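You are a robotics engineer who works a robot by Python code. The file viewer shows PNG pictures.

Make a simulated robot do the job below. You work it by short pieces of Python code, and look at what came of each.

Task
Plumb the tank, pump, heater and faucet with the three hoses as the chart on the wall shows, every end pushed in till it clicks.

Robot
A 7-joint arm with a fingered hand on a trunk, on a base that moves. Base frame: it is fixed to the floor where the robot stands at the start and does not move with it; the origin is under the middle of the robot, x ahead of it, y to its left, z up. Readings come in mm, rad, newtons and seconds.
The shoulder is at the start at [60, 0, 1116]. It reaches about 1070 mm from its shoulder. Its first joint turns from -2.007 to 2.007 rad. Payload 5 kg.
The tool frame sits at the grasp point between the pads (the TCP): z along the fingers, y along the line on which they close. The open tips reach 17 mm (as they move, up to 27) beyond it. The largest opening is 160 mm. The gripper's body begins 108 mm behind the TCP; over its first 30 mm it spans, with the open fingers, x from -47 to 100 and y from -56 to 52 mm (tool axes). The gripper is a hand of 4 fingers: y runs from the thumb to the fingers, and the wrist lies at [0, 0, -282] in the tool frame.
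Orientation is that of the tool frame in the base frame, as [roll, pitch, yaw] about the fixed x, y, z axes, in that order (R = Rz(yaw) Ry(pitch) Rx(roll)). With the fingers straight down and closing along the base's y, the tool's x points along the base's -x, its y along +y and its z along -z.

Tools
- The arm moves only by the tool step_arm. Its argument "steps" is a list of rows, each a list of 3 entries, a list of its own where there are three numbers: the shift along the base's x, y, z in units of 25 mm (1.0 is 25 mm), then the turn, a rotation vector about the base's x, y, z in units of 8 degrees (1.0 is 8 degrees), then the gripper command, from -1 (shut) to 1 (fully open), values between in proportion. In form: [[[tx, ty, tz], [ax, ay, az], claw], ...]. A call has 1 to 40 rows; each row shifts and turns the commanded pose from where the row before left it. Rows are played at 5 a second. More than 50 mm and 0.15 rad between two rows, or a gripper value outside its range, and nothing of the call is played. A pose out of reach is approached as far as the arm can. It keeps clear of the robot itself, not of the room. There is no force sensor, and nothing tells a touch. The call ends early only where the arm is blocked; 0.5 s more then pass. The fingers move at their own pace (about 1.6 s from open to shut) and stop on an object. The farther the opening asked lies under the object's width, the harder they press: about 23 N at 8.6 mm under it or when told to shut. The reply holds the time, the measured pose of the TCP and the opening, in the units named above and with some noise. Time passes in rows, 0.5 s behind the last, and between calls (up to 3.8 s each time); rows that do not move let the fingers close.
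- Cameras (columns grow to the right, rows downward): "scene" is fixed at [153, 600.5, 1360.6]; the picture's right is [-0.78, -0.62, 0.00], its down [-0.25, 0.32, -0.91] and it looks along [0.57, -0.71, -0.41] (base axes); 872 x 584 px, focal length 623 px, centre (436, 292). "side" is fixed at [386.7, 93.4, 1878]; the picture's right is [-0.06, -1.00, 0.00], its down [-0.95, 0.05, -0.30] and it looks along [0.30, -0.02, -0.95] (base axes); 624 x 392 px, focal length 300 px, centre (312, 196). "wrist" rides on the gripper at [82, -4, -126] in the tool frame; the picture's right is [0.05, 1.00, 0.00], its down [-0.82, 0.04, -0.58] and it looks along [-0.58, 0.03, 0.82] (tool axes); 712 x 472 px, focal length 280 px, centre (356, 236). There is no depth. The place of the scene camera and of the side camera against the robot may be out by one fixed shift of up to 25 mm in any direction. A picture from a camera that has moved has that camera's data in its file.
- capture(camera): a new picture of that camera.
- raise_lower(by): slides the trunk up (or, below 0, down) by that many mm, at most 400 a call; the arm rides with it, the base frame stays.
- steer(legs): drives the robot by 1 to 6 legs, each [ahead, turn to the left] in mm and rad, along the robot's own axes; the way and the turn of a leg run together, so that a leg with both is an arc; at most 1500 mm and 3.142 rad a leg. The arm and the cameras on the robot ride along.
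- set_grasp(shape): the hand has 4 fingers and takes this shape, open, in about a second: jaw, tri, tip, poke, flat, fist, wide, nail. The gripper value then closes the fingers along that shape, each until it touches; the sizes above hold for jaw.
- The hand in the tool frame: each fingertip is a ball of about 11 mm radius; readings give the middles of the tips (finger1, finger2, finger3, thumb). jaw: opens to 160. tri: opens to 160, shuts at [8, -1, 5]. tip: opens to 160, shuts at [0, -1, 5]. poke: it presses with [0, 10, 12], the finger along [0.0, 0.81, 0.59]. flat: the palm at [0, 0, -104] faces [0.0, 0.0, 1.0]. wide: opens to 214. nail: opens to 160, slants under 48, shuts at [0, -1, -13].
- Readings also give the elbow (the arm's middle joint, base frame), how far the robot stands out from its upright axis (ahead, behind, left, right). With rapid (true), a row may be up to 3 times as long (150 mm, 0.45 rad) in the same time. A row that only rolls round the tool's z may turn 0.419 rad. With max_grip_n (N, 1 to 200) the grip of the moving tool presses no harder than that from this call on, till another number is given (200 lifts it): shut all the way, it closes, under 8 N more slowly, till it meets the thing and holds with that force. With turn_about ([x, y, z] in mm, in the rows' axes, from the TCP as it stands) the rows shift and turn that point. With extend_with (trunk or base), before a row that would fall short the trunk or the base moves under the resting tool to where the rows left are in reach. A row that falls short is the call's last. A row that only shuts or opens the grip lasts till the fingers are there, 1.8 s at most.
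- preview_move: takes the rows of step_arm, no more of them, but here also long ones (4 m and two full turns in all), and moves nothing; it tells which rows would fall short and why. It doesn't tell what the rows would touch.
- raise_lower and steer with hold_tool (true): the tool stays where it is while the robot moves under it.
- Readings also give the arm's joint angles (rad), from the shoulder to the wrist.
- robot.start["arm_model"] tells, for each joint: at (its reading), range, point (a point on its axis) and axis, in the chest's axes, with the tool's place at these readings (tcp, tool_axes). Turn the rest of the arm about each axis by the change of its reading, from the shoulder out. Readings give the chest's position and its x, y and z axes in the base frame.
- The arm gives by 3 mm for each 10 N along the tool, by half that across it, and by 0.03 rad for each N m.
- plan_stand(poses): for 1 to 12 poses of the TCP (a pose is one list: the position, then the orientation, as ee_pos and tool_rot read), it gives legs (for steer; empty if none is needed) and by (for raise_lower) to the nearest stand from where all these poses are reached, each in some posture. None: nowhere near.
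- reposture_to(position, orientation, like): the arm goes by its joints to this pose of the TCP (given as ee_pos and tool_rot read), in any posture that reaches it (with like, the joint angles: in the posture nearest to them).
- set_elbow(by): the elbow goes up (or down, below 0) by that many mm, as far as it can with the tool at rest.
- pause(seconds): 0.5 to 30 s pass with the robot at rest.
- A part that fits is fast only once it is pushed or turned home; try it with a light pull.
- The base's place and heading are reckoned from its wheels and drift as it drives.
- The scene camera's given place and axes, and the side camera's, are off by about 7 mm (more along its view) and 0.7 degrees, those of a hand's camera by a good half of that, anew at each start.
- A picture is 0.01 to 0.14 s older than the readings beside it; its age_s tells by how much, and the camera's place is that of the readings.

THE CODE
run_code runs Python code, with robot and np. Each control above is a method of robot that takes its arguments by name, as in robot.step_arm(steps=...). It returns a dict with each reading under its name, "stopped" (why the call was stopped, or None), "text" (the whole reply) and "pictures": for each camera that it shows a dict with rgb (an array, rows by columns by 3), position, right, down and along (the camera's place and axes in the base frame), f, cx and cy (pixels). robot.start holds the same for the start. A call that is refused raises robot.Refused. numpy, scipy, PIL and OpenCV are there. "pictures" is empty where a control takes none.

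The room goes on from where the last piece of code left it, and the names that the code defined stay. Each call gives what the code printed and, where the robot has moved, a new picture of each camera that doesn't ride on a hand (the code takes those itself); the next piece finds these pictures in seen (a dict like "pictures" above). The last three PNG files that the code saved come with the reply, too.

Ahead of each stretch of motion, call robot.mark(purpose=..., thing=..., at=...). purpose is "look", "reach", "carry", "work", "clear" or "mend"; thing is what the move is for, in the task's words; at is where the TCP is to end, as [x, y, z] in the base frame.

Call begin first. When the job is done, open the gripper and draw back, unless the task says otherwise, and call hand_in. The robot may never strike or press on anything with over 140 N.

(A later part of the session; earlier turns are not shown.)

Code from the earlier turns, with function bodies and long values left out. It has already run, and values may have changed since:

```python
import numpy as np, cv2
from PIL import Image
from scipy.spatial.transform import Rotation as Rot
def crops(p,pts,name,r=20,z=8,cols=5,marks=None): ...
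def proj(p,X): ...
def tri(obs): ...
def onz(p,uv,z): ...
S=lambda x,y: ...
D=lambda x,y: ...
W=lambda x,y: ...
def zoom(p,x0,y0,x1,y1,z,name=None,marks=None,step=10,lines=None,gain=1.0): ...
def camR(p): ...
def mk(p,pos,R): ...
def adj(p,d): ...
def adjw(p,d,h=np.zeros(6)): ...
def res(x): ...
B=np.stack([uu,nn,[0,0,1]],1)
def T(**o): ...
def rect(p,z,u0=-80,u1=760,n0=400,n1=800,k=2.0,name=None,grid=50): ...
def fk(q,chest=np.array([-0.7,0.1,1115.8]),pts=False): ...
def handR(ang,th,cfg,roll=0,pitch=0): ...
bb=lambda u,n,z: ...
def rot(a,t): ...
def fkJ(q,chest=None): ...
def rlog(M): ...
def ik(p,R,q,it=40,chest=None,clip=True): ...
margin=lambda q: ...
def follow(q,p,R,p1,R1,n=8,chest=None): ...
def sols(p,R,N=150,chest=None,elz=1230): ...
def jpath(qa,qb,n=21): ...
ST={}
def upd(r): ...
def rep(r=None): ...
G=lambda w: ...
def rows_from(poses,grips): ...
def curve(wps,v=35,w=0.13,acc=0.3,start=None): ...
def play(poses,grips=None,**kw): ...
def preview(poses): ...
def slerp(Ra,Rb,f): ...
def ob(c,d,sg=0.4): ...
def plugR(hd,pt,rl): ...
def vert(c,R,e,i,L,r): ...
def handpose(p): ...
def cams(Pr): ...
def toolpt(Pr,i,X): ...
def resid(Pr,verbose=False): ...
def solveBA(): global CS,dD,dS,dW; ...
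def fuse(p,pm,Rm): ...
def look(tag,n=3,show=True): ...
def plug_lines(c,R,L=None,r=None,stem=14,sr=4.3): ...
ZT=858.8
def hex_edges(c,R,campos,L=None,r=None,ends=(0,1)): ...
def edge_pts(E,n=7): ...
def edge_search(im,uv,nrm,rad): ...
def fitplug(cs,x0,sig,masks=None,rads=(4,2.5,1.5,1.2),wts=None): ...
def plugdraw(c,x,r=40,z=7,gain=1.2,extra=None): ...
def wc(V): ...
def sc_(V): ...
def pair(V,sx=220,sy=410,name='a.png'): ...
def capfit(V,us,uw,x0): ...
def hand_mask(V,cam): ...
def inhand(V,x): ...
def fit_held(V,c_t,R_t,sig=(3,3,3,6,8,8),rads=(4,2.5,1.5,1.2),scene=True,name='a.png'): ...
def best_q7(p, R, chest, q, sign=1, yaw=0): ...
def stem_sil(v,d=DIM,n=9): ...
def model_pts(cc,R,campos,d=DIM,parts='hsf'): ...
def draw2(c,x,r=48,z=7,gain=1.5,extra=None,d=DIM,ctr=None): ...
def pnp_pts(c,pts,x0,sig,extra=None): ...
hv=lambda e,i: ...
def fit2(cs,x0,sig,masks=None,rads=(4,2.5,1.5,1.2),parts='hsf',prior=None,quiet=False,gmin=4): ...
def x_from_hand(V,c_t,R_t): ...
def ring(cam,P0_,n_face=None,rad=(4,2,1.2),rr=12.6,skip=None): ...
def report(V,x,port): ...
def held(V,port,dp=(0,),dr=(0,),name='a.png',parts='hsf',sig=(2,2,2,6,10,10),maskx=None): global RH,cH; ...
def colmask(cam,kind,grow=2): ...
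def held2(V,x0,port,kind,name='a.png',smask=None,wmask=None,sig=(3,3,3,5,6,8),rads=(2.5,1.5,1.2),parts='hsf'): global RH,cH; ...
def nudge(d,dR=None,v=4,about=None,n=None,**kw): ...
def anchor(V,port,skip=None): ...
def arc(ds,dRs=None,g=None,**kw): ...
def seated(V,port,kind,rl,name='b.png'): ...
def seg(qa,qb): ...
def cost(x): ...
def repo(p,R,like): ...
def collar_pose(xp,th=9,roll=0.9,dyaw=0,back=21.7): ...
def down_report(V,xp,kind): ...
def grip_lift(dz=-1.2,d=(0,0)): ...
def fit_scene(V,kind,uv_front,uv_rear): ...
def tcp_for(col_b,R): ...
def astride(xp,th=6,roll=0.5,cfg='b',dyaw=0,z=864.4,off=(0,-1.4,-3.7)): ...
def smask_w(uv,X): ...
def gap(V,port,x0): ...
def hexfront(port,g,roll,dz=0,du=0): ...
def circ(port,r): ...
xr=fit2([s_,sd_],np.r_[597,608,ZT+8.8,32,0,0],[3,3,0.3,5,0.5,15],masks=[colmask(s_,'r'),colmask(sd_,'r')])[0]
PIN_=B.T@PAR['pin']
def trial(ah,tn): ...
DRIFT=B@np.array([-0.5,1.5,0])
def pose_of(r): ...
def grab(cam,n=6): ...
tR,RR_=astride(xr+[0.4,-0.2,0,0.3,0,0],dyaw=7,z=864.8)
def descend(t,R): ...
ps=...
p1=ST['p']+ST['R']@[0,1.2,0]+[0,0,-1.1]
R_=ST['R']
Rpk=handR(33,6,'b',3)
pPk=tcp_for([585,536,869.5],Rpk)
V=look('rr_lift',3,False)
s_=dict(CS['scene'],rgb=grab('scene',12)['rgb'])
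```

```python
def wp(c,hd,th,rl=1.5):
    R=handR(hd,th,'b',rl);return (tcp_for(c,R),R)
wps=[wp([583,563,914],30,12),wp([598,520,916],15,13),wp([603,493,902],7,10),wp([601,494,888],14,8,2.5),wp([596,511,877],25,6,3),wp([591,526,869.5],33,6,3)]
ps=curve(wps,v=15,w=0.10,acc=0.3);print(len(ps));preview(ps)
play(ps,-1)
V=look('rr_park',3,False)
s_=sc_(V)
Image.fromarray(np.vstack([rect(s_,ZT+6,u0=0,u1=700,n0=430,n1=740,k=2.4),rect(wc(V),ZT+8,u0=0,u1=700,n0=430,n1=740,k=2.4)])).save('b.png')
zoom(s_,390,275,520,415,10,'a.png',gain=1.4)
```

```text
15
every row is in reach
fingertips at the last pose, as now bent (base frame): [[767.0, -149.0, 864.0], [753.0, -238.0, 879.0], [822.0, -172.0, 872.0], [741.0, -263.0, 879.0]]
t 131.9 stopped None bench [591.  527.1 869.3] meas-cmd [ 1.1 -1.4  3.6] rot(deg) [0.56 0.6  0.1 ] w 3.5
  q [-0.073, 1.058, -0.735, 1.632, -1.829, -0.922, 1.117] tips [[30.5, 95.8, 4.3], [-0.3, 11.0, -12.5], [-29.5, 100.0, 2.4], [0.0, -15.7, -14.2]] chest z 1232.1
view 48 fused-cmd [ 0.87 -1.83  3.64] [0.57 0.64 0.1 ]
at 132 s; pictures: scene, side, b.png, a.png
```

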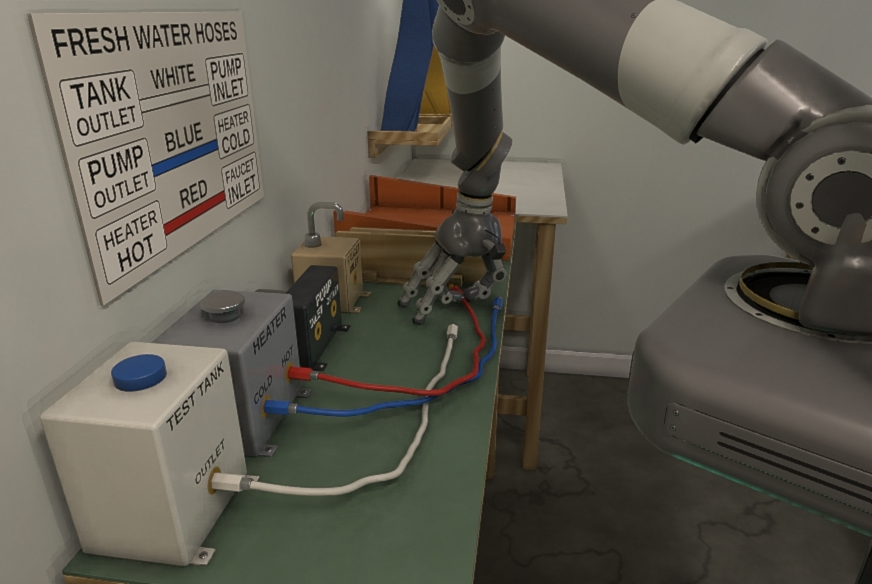

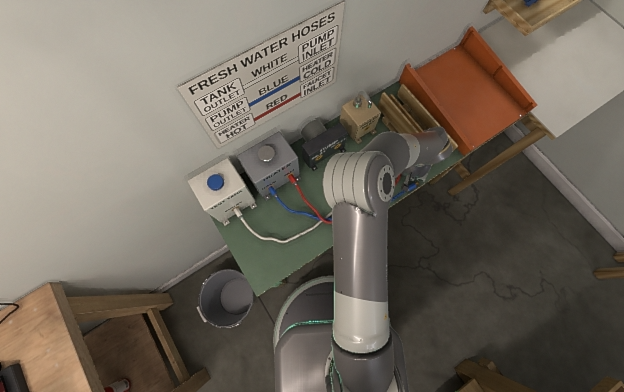

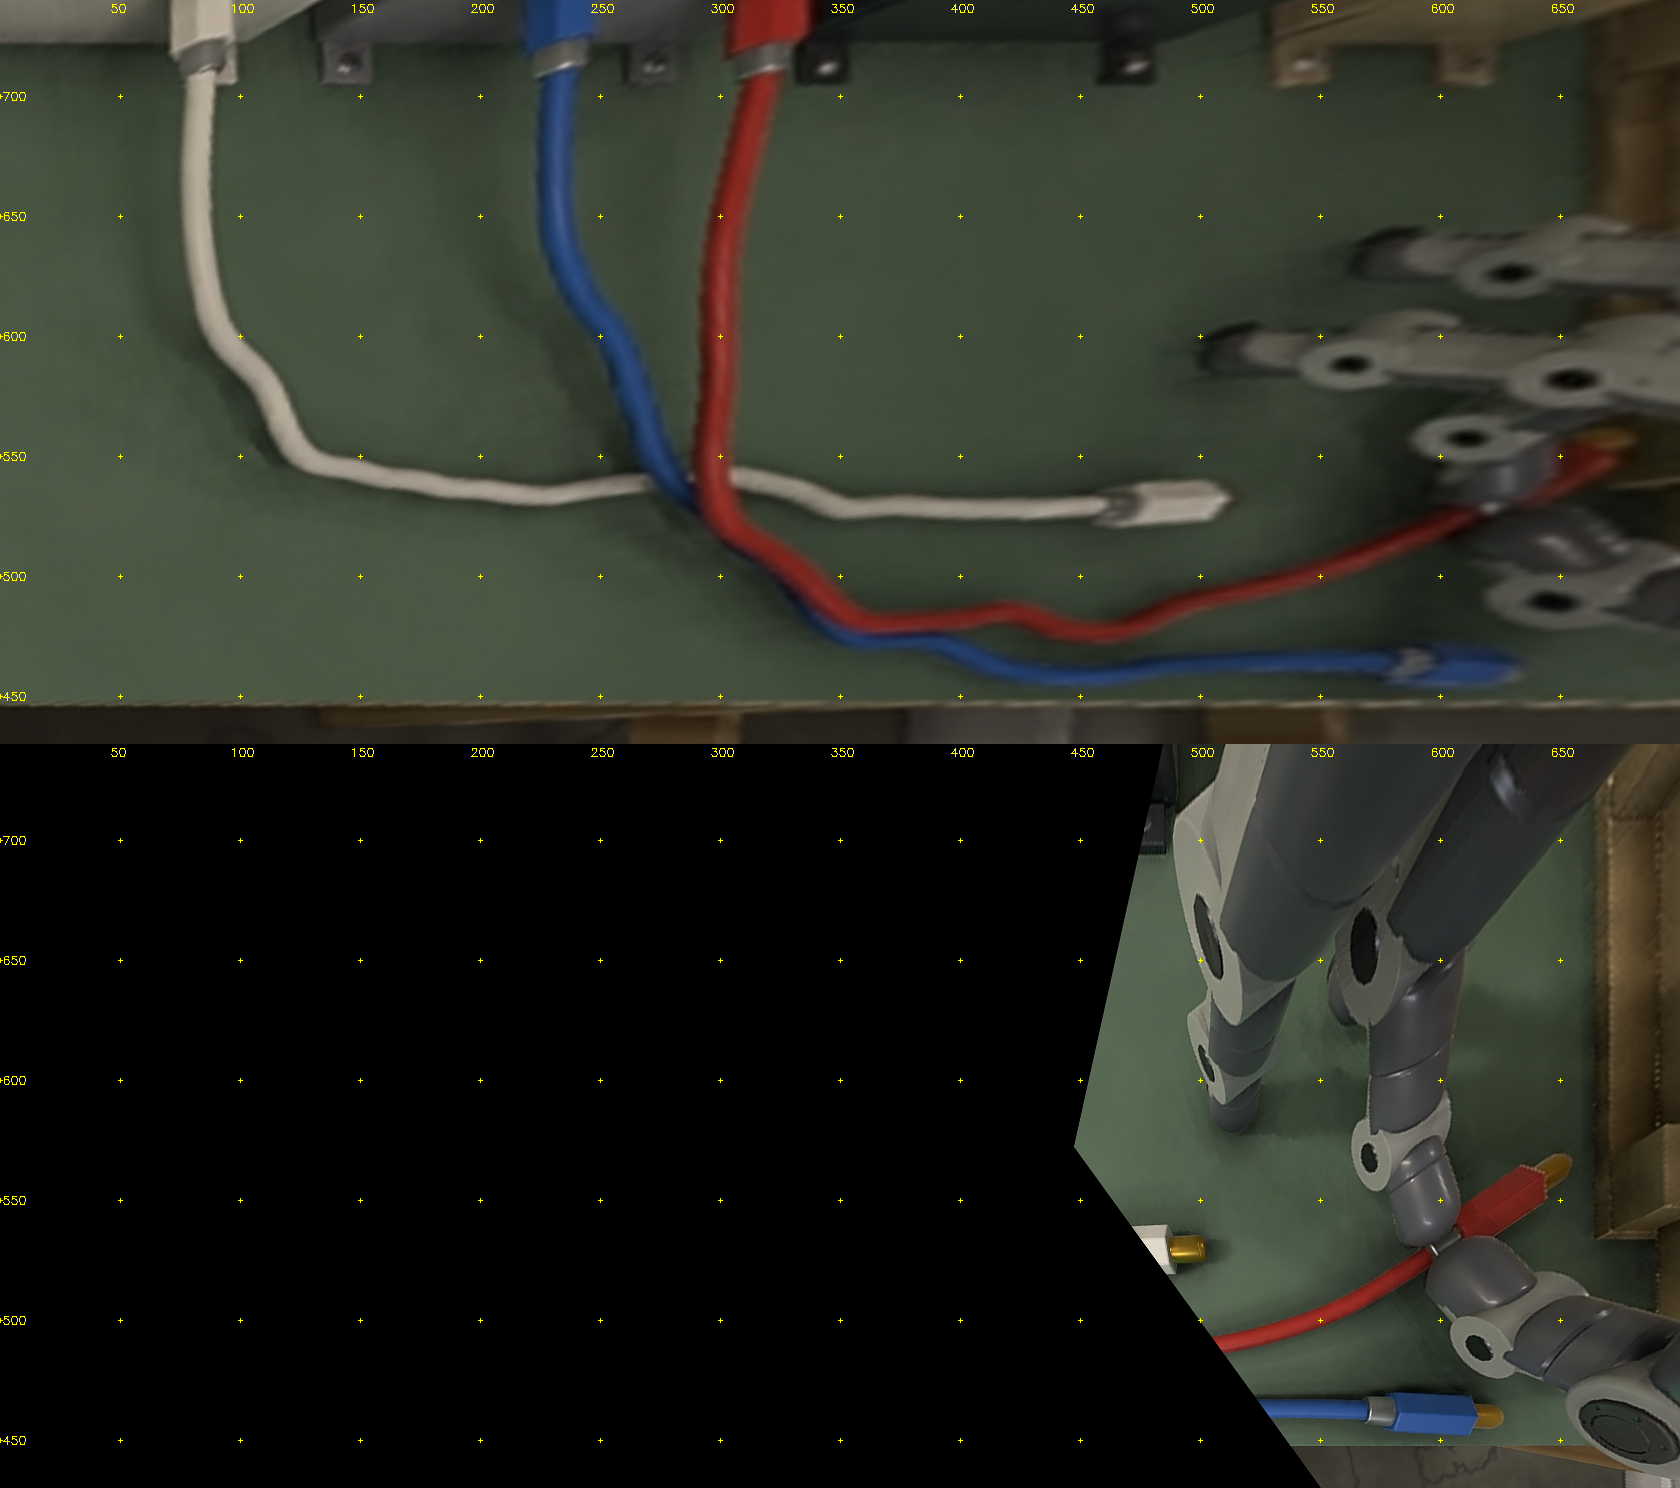

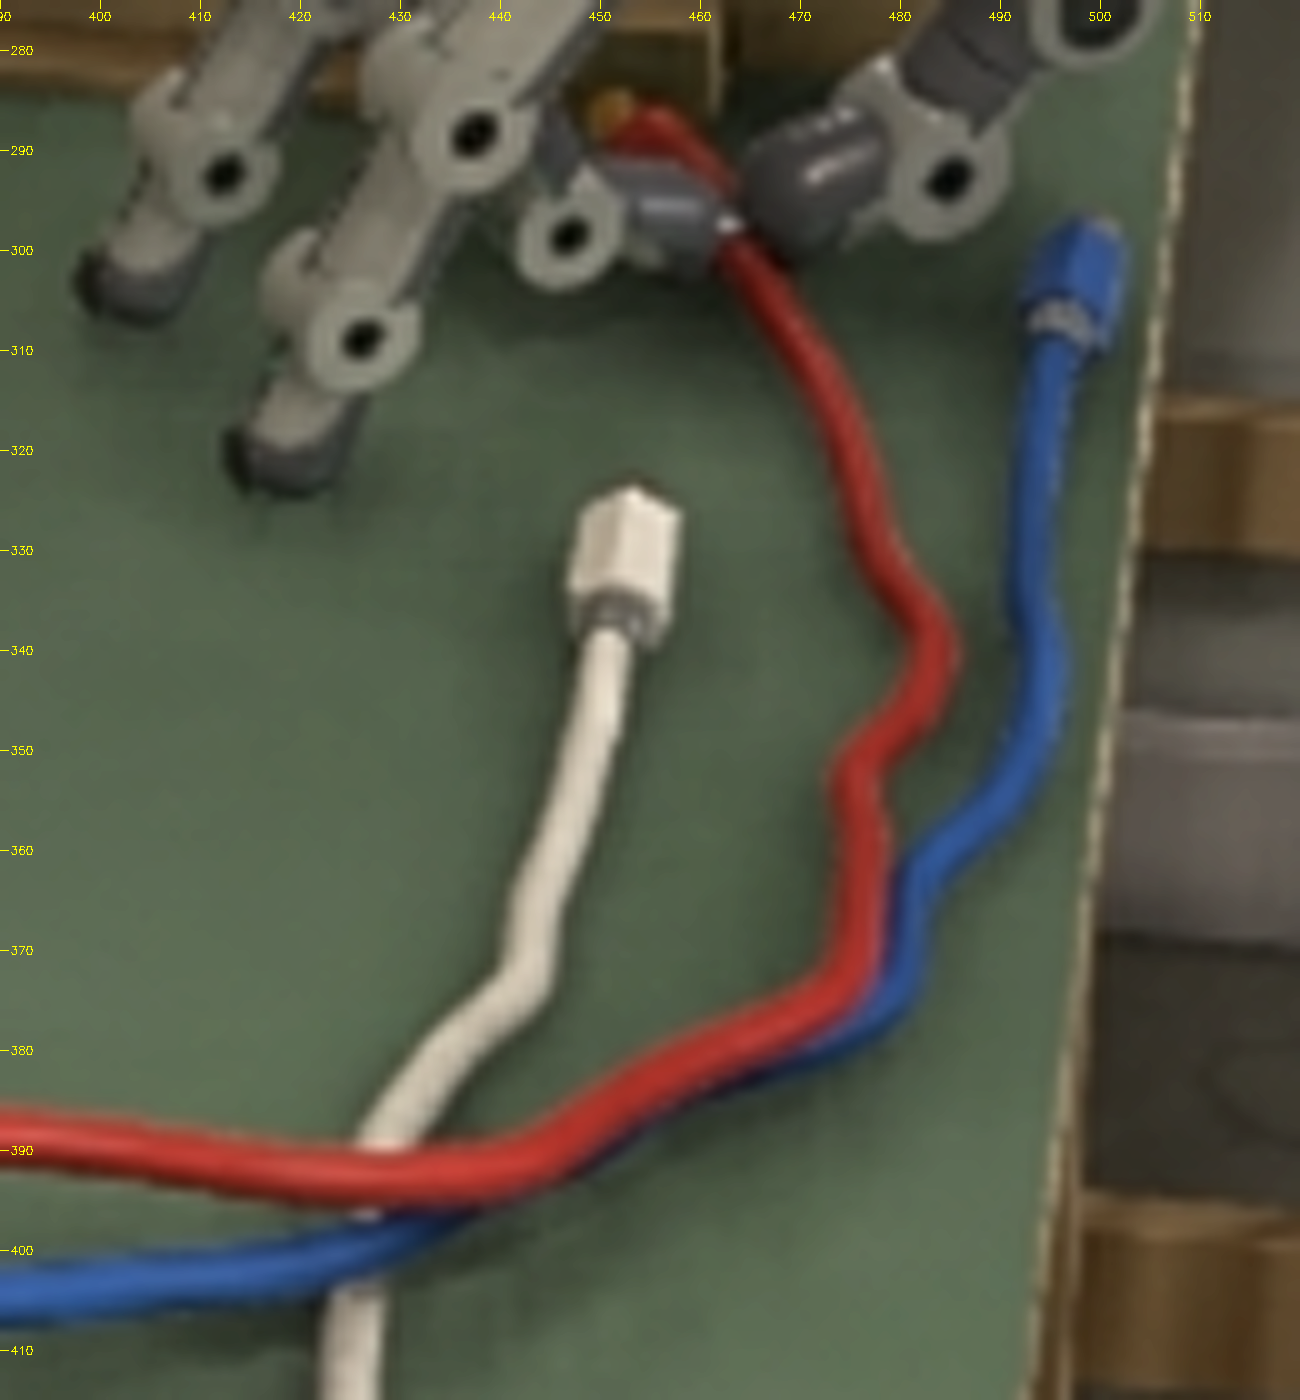

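```python
s_=dict(CS['scene'],rgb=grab('scene',10)['rgb'])
xw=fit2([s_],np.r_[474,530.5,ZT+8.8,3,0,0],[3,3,0.3,4,0.5,15],masks=[colmask(s_,'w')])[0]
c=wc(V);xw_=fit2([c,s_],xw,[3,3,0.3,4,0.5,10],masks=[hand_mask(V,c),colmask(s_,'w')])[0]
Image.fromarray(np.hstack([draw2(s_,xw,r=20,z=14),draw2(c,xw,r=40,z=7)])).save('b.png')
```

```text
plug [474.53 529.49 867.62  -0.07  -0.16   0.99] sd [0.93 0.25 0.29 0.95 0.5  2.44] rms 0.7 76
plug [473.6  528.53 867.3    2.16  -0.2   -0.17] sd [0.09 0.14 0.2  0.34 0.39 0.71] rms 0.78 119
at 132 s; pictures: b.png
```

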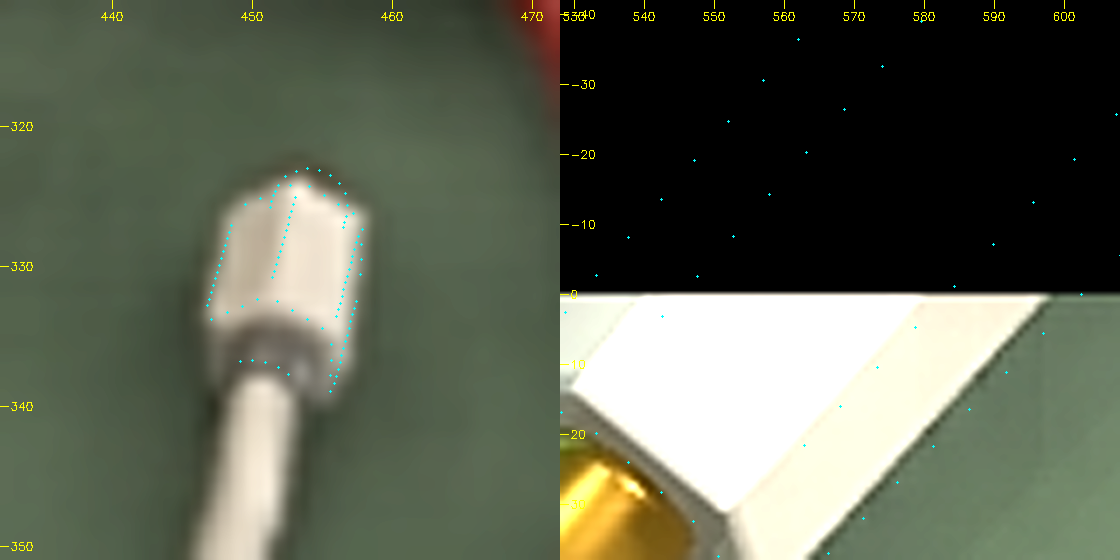

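```python
ST['p']=ST['p']+B@[-1.0,-1.0,0.6]
xw=np.r_[473.5,529.0,ZT+8.8,1.5,0,0]
tW,RW=astride(xw,z=864.7)
p0,R0=ST['p'].copy(),ST['R'].copy()
robot.mark(purpose='clear',thing='red hose end, laid aside',at=list(np.round(p0+[0,0,24],1)))
play([(p0+[0,0,0.5],R0)]*2+[(p0+[0,0,8],R0),(p0+B@[-2,0,22],R0)],G(25),max_grip_n=200)
robot.mark(purpose='reach',thing='white hose, right end',at=list(np.round(tW,1)))
ps=curve([(bb(540,528,905),handR(21,6,'b',1.5)),(tW+B@[12,0,38],handR(4,6,'b',0.6)),(tW+[0,0,22],RW)],v=26,w=0.14,acc=0.35)+descend(tW,RW)
play(ps,G(25))
V=look('WRdown',3,False)
def down2(V,xp,name='a.png'):
    c=wc(V);x=fit2([c],xp,[3,3,0.05,5,0.5,8],masks=[hand_mask(V,c)],rads=(5,3,1.5,1.2))[0]
    ct,Rt=inhand(V,x);print('collar in hand',(ct-21.5*Rt[:,0]).round(1))
    t,R=handpose(V['p']);print('tips',[(B.T@(t+R@f)-[0,0,ZT]).round(1) for f in V['ft']])
    Image.fromarray(np.hstack([draw2(c,x,r=64,z=7,ctr=np.array([356,246.])),draw2(sc_(V),x,r=64,z=7)])).save(name);return x,ct,Rt
xw2,cH,RH=down2(V,xw)
rect(sc_(V),ZT+6,u0=0,u1=700,n0=430,n1=740,k=2.4,name='b.png');
```

```text
t 134.3 stopped None bench [588.9 526.  889.3] meas-cmd [ 2.1 -1.5  1. ] rot(deg) [-0.2  -0.02  0.06] w 25.1
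  q [-0.105, 1.025, -0.764, 1.655, -1.854, -0.932, 1.141] tips [[30.1, 124.1, -14.7], [-0.1, 23.4, -10.8], [-30.0, 122.4, -13.3], [0.7, -25.3, -14.0]] chest z 1232.1
t 137.0 stopped None bench [453.6 528.8 865.7] meas-cmd [ 1.3 -1.1  1. ] rot(deg) [-0.07  0.04  0.54] w 25.1
  q [-0.459, 0.984, -0.824, 1.972, -1.792, -0.744, 1.676] tips [[30.1, 124.1, -14.7], [-0.1, 23.4, -10.8], [-30.0, 122.4, -13.3], [0.7, -25.3, -14.0]] chest z 1232.1
view 49 fused-cmd [ 0.86 -1.08  0.01] [0.01 0.08 0.5 ]
plug [474.2  527.94 867.61   2.63   1.04  -3.62] sd [0.13 0.05 0.05 0.22 0.25 0.5 ] rms 0.66 102
in hand: centre [-21.1  -1.6  -0.7] tilt 4.9 side 0.6
collar in hand [ 0.3 -1.8 -2.6]
tips [array([417.5, 651.6,  18.5]), array([451.4, 552.1,  16.9]), array([477.4, 652. ,  23.3]), array([452. , 503.3,  19.5])]
at 137 s; pictures: scene, side, a.png, b.png
```

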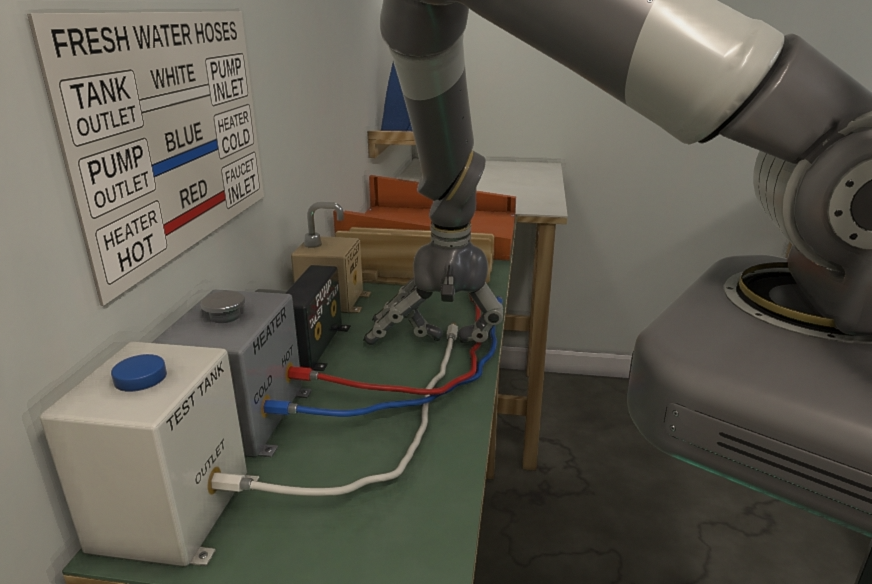

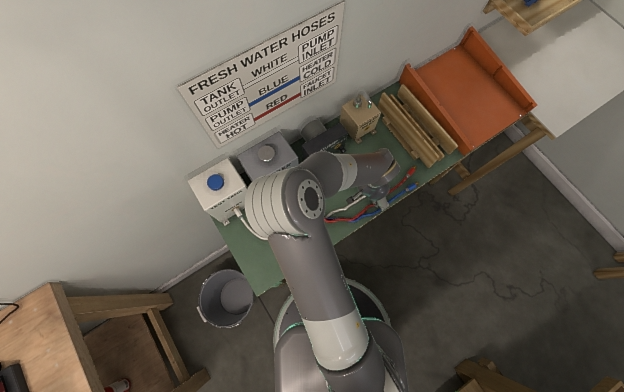

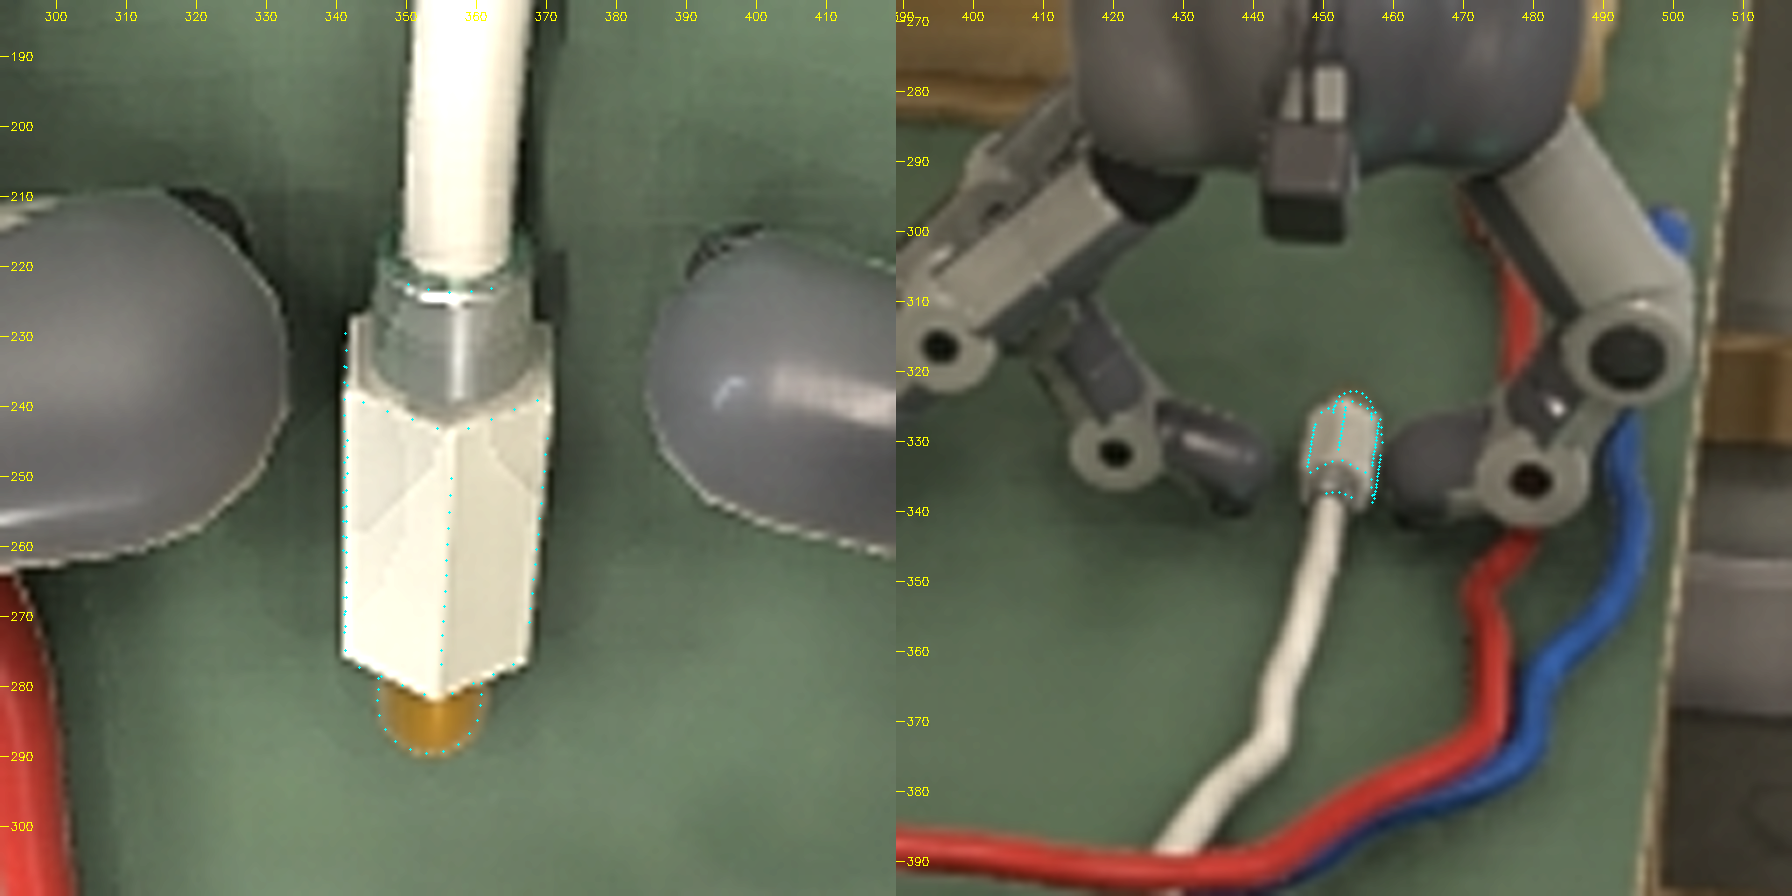

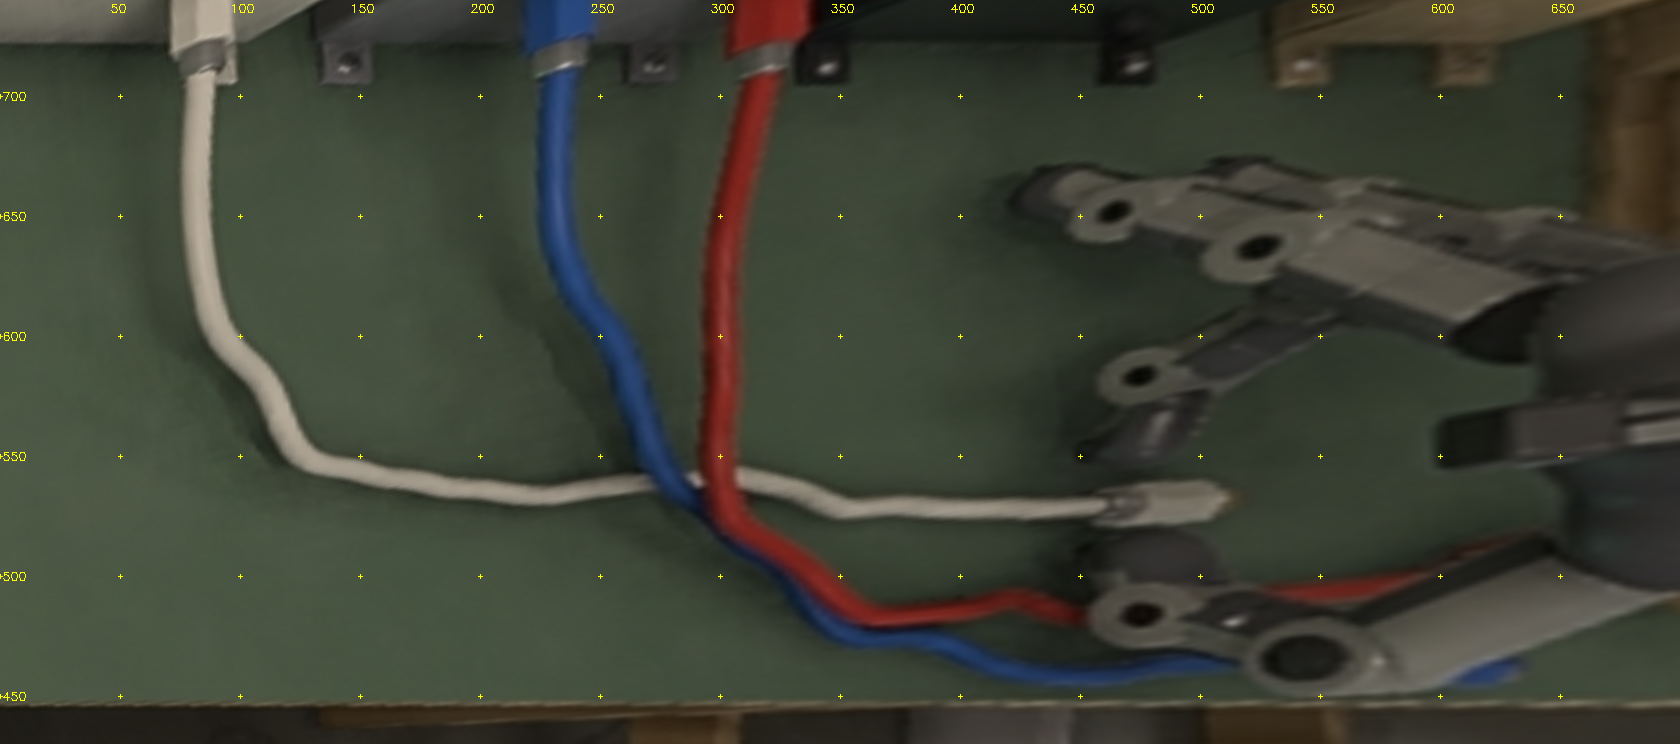

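```python
p1=ST['p']+B@[-0.8,0,-1.7];R_=ST['R']
play([(p1,R_)]*3,[ST['g'],-1,-1],max_grip_n=8)
COL=np.array([0.0,-2.5,-4.0])
end=wp([PIN_[0]-1.5,657,897.5],96,9,12)
if ST['w']>3.5:
    robot.mark(purpose='carry',thing='white hose end to pump INLET',at=list(np.round(end[0],1)))
    lift=[(p1+[0,0,8],R_),(p1+B@[0,1,16],R_),(p1+B@[0,4,24],R_)]
    ps=curve([wp([445,565,899],25,9,4),wp([415,617,901],62,10,9),end],v=15,w=0.11,acc=0.4,start=lift[-1]);print(len(ps))
    preview(lift+ps)
    play(lift+ps,-1)
V=look('wr_pre',3,True)
pair(V,230,260)
```

```text
t 139.1 stopped None bench [451.5 529.6 864.6] meas-cmd [-0.  -0.3  1.6] rot(deg) [0.27 0.22 0.41] w 4.2
  q [-0.456, 0.983, -0.819, 1.976, -1.784, -0.74, 1.667] tips [[30.4, 113.2, -6.4], [-0.5, 11.3, -11.7], [-29.8, 107.5, -1.9], [0.3, -17.6, -12.6]] chest z 1232.1
17
every row is in reach
fingertips at the last pose, as now bent (base frame): [[662.0, 80.0, 919.0], [745.0, 15.0, 908.0], [714.0, 111.0, 923.0], [761.0, -8.0, 903.0]]
t 143.6 stopped None bench [367.4 655.3 892.9] meas-cmd [ 0.3 -1.9 -1.3] rot(deg) [-0.08 -0.14 -0.22] w 3.4
  q [-0.305, 0.908, -0.553, 1.726, -1.899, -1.023, 0.421] tips [[29.9, 95.5, 3.4], [-0.5, 11.3, -11.7], [-30.3, 94.6, 4.9], [0.3, -17.6, -12.6]] chest z 1232.1
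view 50 fused-cmd [-0.26 -1.48 -1.83] [-0.03 -0.09 -0.18]
at 144 s; pictures: scene, side, w.png, a.png
```

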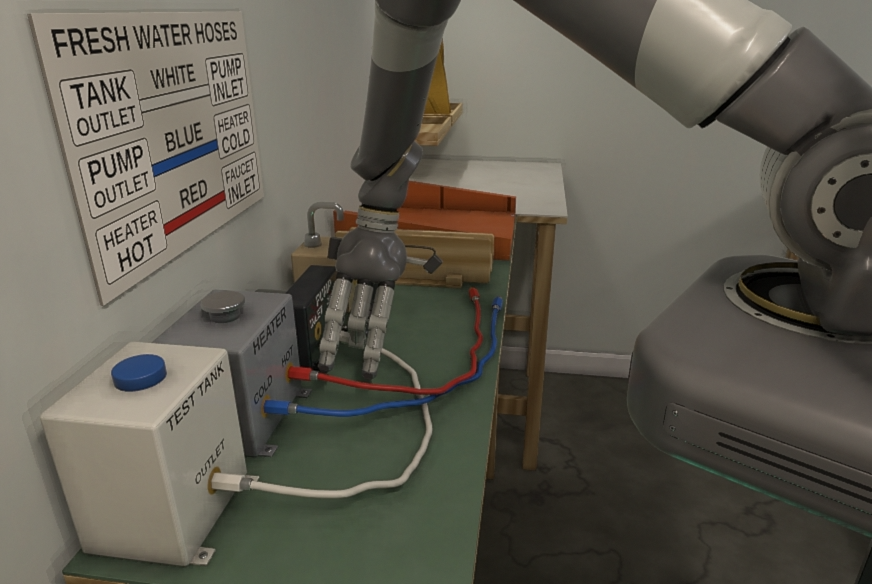

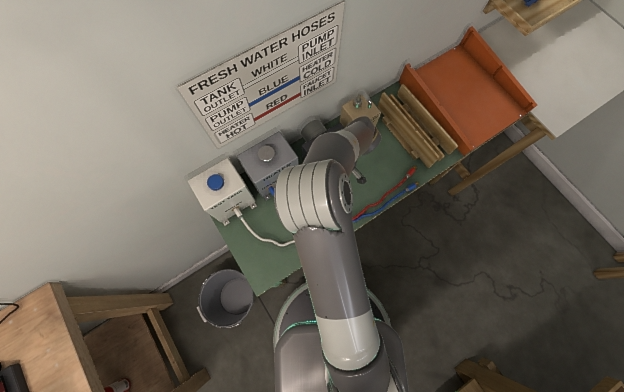

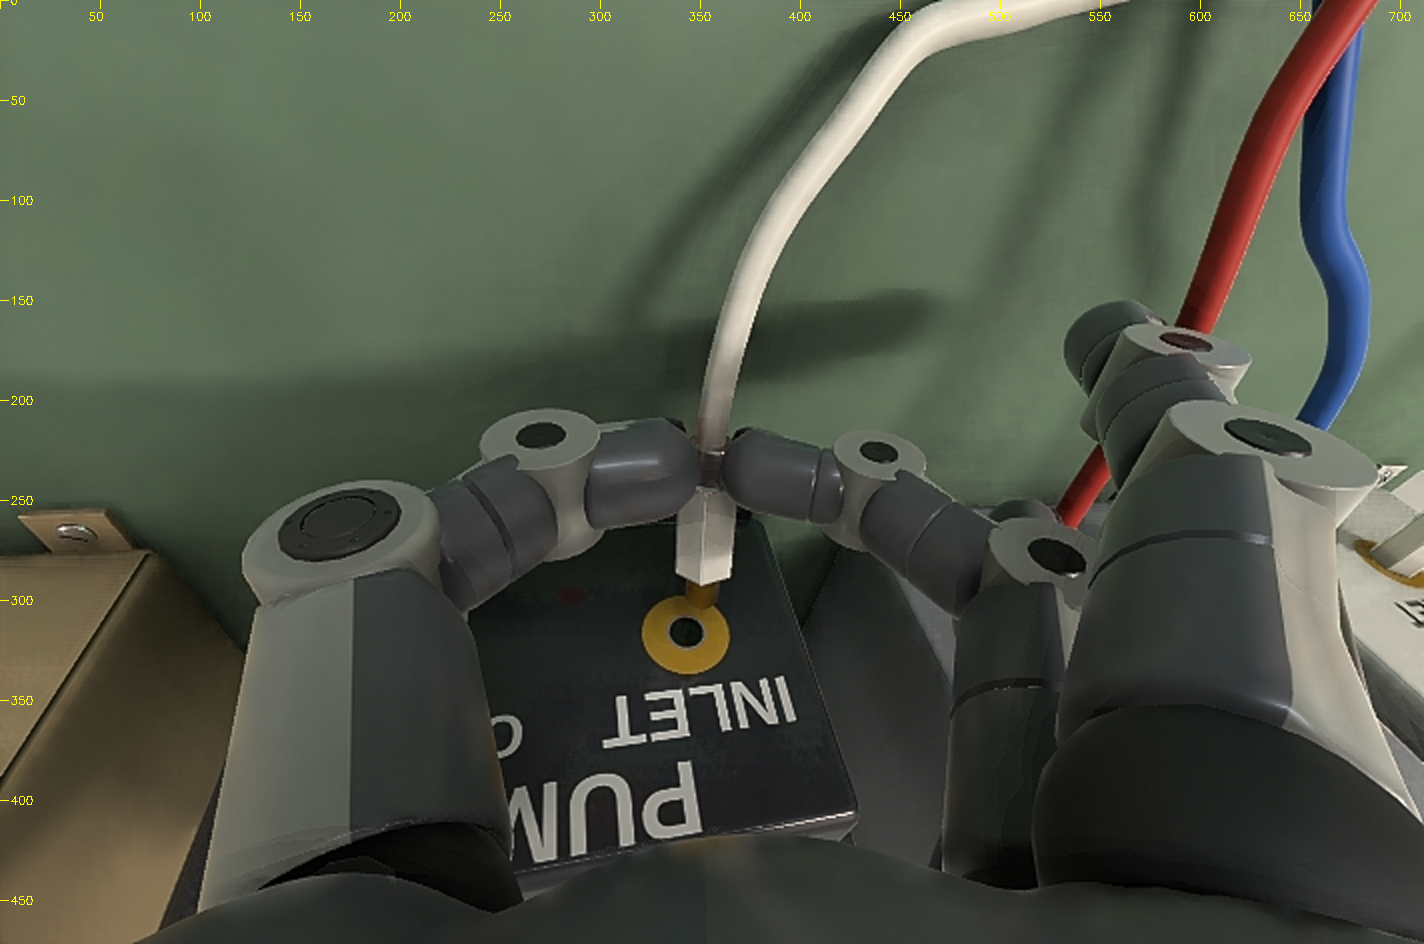

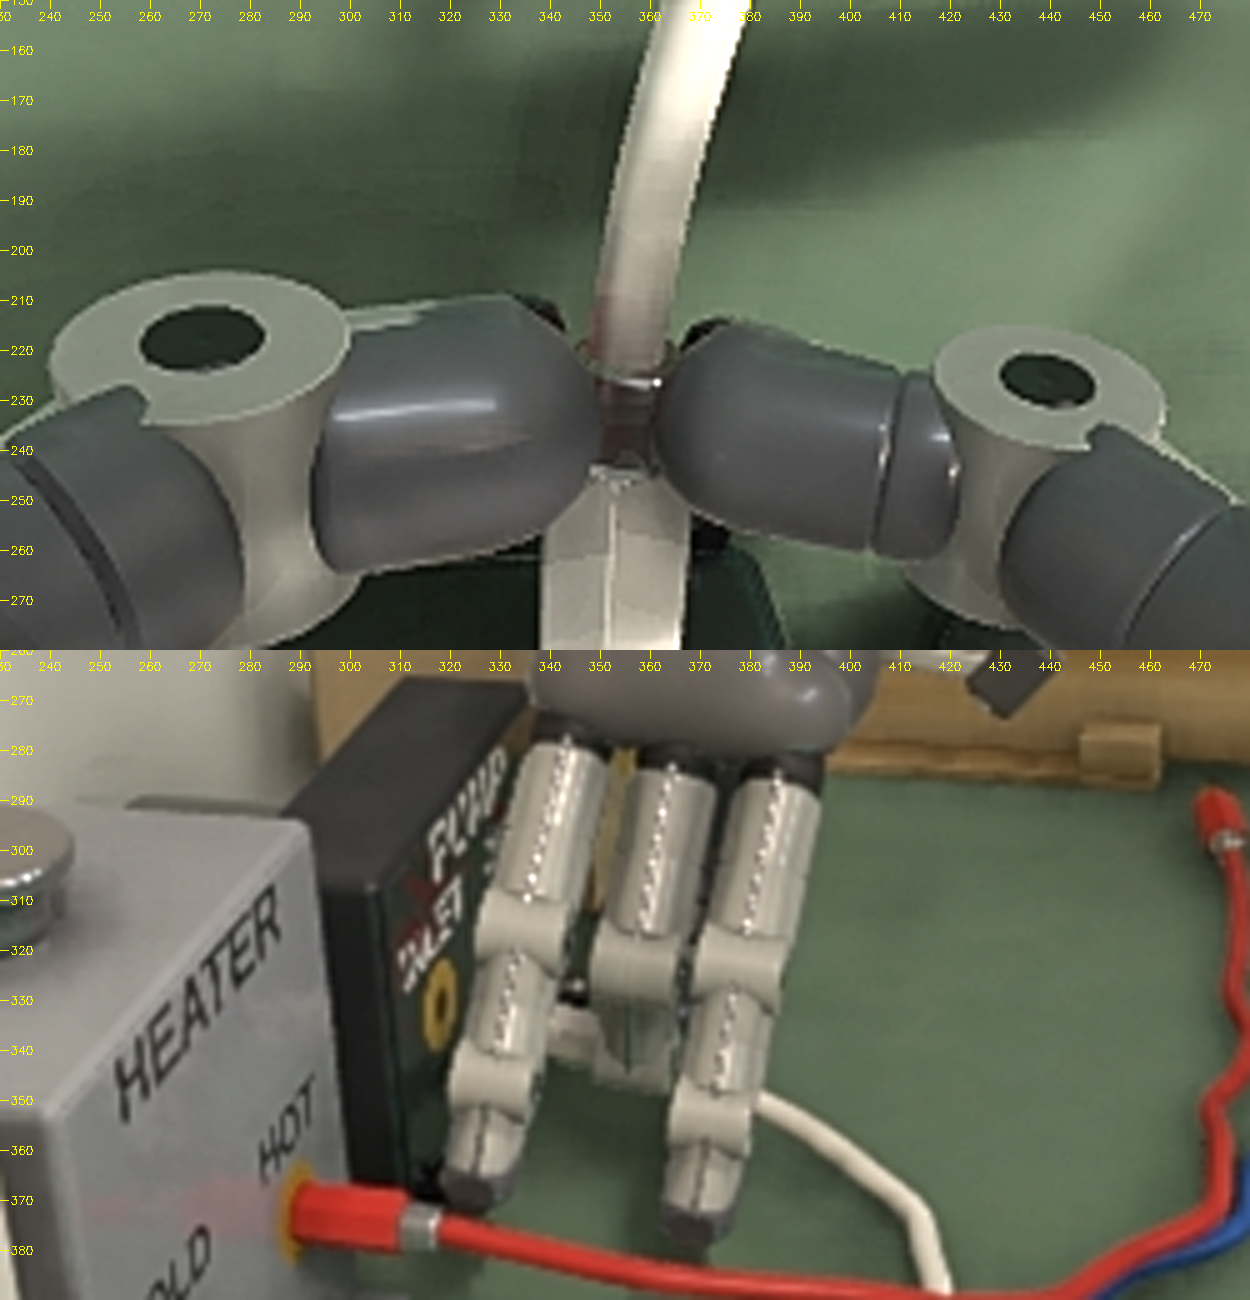

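```python
anchor(V,PIN_)
cH=np.array([-21.5,-2.3,-4.]);RH=np.diag([-1.,1,-1])
x,P,tip,sph,col=held(V,PIN_,dp=(3,7,11),dr=(0,),name='b.png')
def smask_w(uv,X): return (uv[:,0]>340.5)&(uv[:,0]<347.5)
x,P,tip,sph,col=held2(V,x+[0,1.5,-1,0,0,0],PIN_,'w',smask=smask_w)
```

```text
anchor shift [1.24 0.92 0.67] ring r 14.12 n 42
plug [370.54 676.55 903.49  92.03  15.89  19.79] fit 0.36 83
in hand: centre [-21.   -2.2  -8. ] tilt -7.4 side -0.3
collar in hand [ 0.3 -2.1 -5.3]
port seen [371.9  722.78 909.81] r 14.04 n42 | tip-port [ -2.36 -18.14   1.68] nose centre-port [ -2.22 -21.98   0.59] collar-port [ -0.63 -66.9  -12.2 ]
plug [370.02 678.75 902.31  92.54  14.77  19.82] sd [0.1  0.24 0.17 0.36 0.38 0.67] rms 0.67 105
in hand: centre [-23.   -2.2  -6.5] tilt -6.2 side -0.1
collar in hand [-1.6 -2.1 -4.2]
port seen [371.9  722.78 909.81] r 14.04 n42 | tip-port [ -3.13 -15.81  -0.05] nose centre-port [ -2.96 -19.67  -1.07] collar-port [ -0.96 -64.81 -12.98]
at 144 s; pictures: b.png, a.png
```

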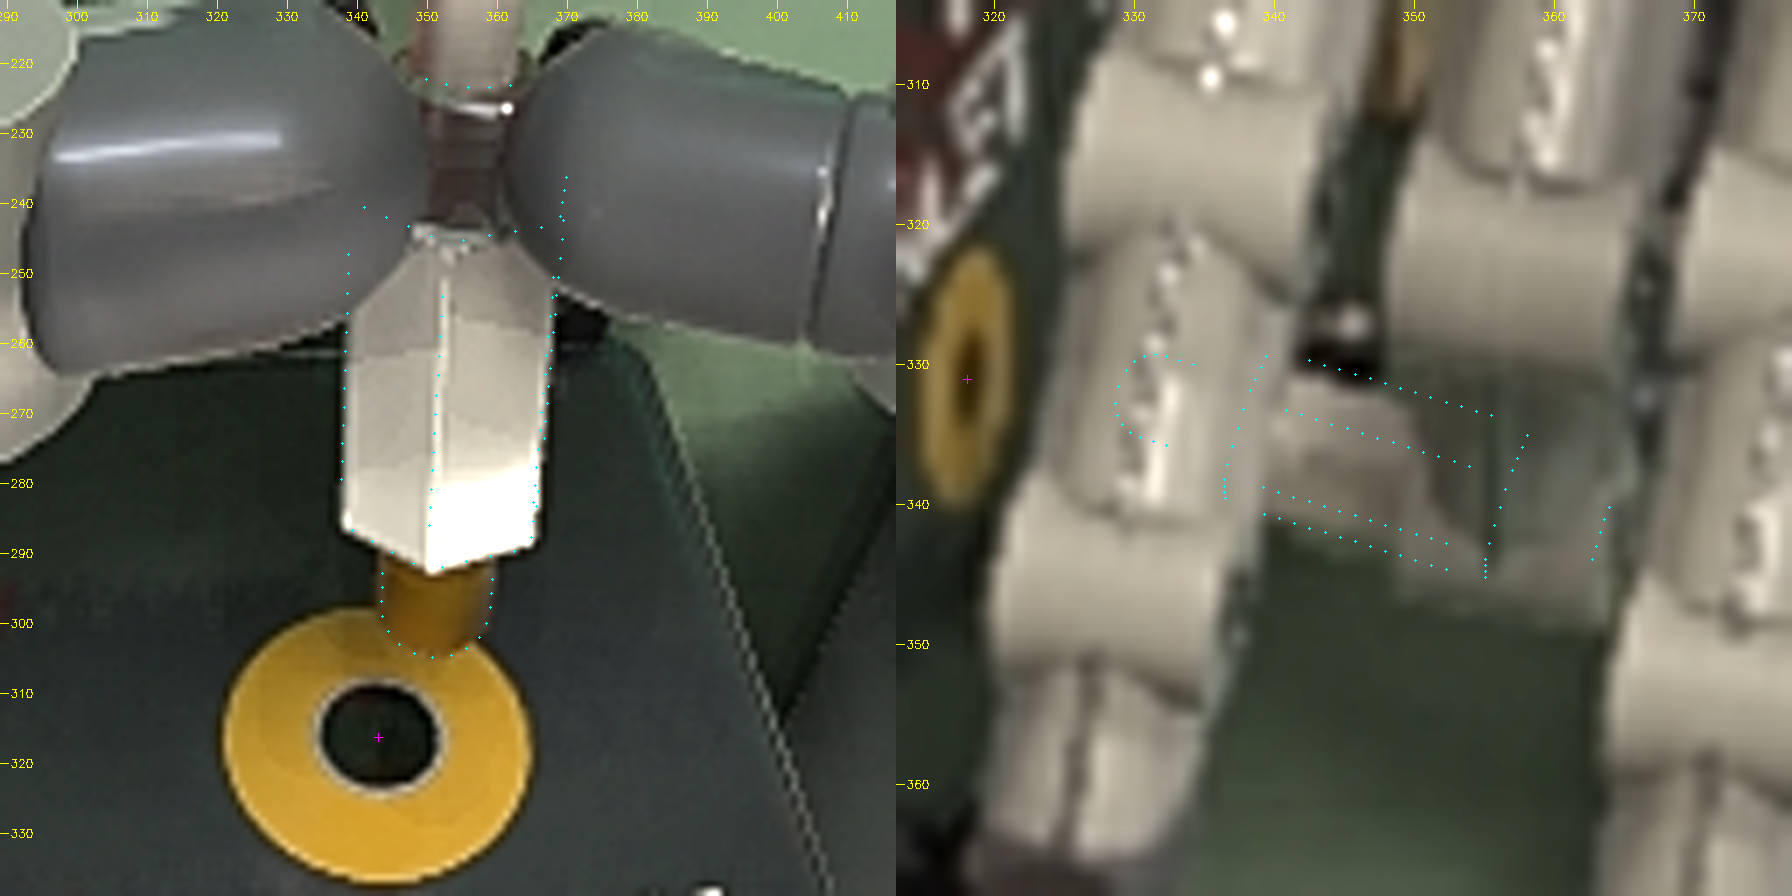

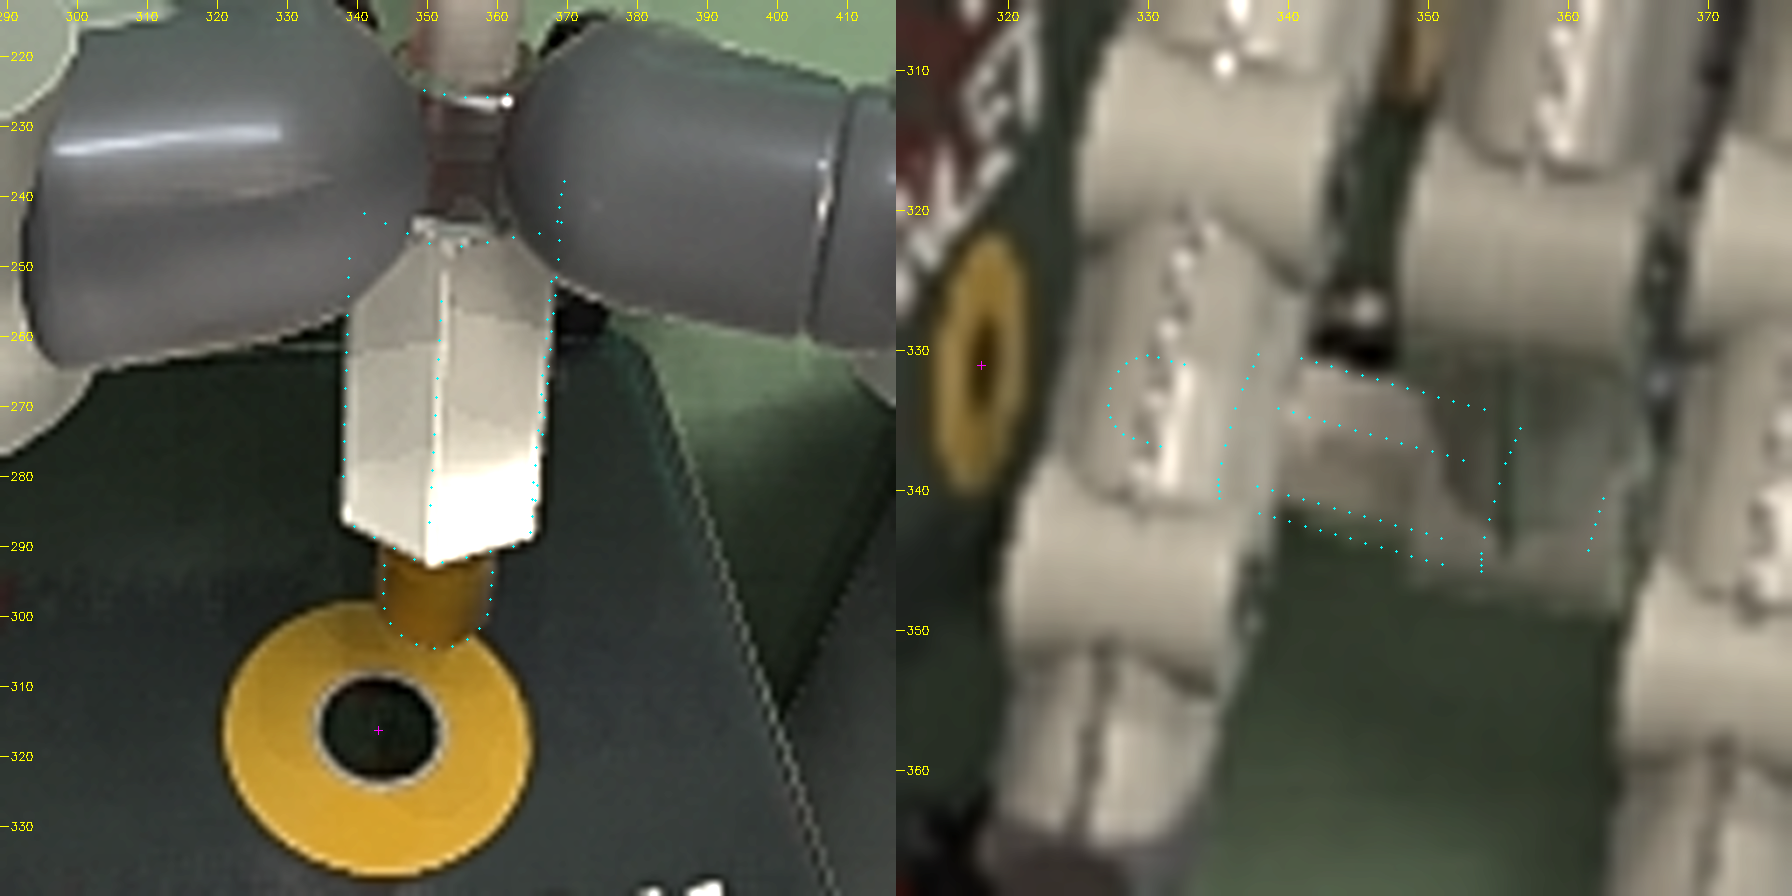

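```python
COL=cH-21.5*RH[:,0]
robot.mark(purpose='work',thing='push white hose end into pump INLET',at=list(np.round(ST['p']+B@[0,29,13],1)))
arc([[1.0,4,0.4],[2.1,9,0.8],[2.6,12.3,1.0],[2.7,13.7,1.0]])
V=look('wr_mouth',3,False);anchor(V,PIN_)
x,P,tip,sph,col=held(V,PIN_,dp=(0,),dr=(0,),name='b.png')
uvc=proj(sc_(V),B@x[:3])
def smask_w(uv,X): return (uv[:,0]>uvc[0]-6)&(uv[:,0]<uvc[0]+1.0)
x,P,tip,sph,col=held2(V,x+[0,1.5,-1,0,0,0],PIN_,'w',smask=smask_w)
```

```text
t 144.9 stopped None bench [369.9 670.6 894.9] meas-cmd [ 0.1 -0.4 -0.3] rot(deg) [ 0.04 -0.25  0.33] w 3.4
  q [-0.304, 0.927, -0.552, 1.677, -1.906, -1.049, 0.459] tips [[29.9, 95.5, 3.4], [-0.5, 11.3, -11.7], [-30.3, 94.6, 4.9], [0.3, -17.6, -12.6]] chest z 1232.1
view 51 fused-cmd [-0.02 -0.49 -0.25] [-0.01 -0.13  0.29]
anchor shift [ 1.68  0.47 -0.43] ring r 14.09 n 36
plug [373.56 691.77 904.48  91.87  17.39  20.21] fit 0.34 82
in hand: centre [-21.9  -2.2  -7.4] tilt -8.9 side -0.6
collar in hand [-0.6 -2.  -4. ]
port seen [371.89 722.78 909.8 ] r 14.05 n36 | tip-port [ 0.76 -3.14  3.41] nose centre-port [ 0.88 -6.95  2.22] collar-port [  2.34 -51.52 -11.75]
plug [373.47 692.12 904.22  91.8   17.54  19.91] sd [0.09 0.22 0.16 0.34 0.48 0.66] rms 0.65 105
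in hand: centre [-22.2  -2.2  -7. ] tilt -9.1 side -0.6
collar in hand [-1.  -2.  -3.6]
port seen [371.89 722.78 909.8 ] r 14.05 n36 | tip-port [ 0.7  -2.81  3.22] nose centre-port [ 0.82 -6.62  2.02] collar-port [  2.22 -51.15 -12.06]
at 145 s; pictures: scene, side, b.png, a.png
```

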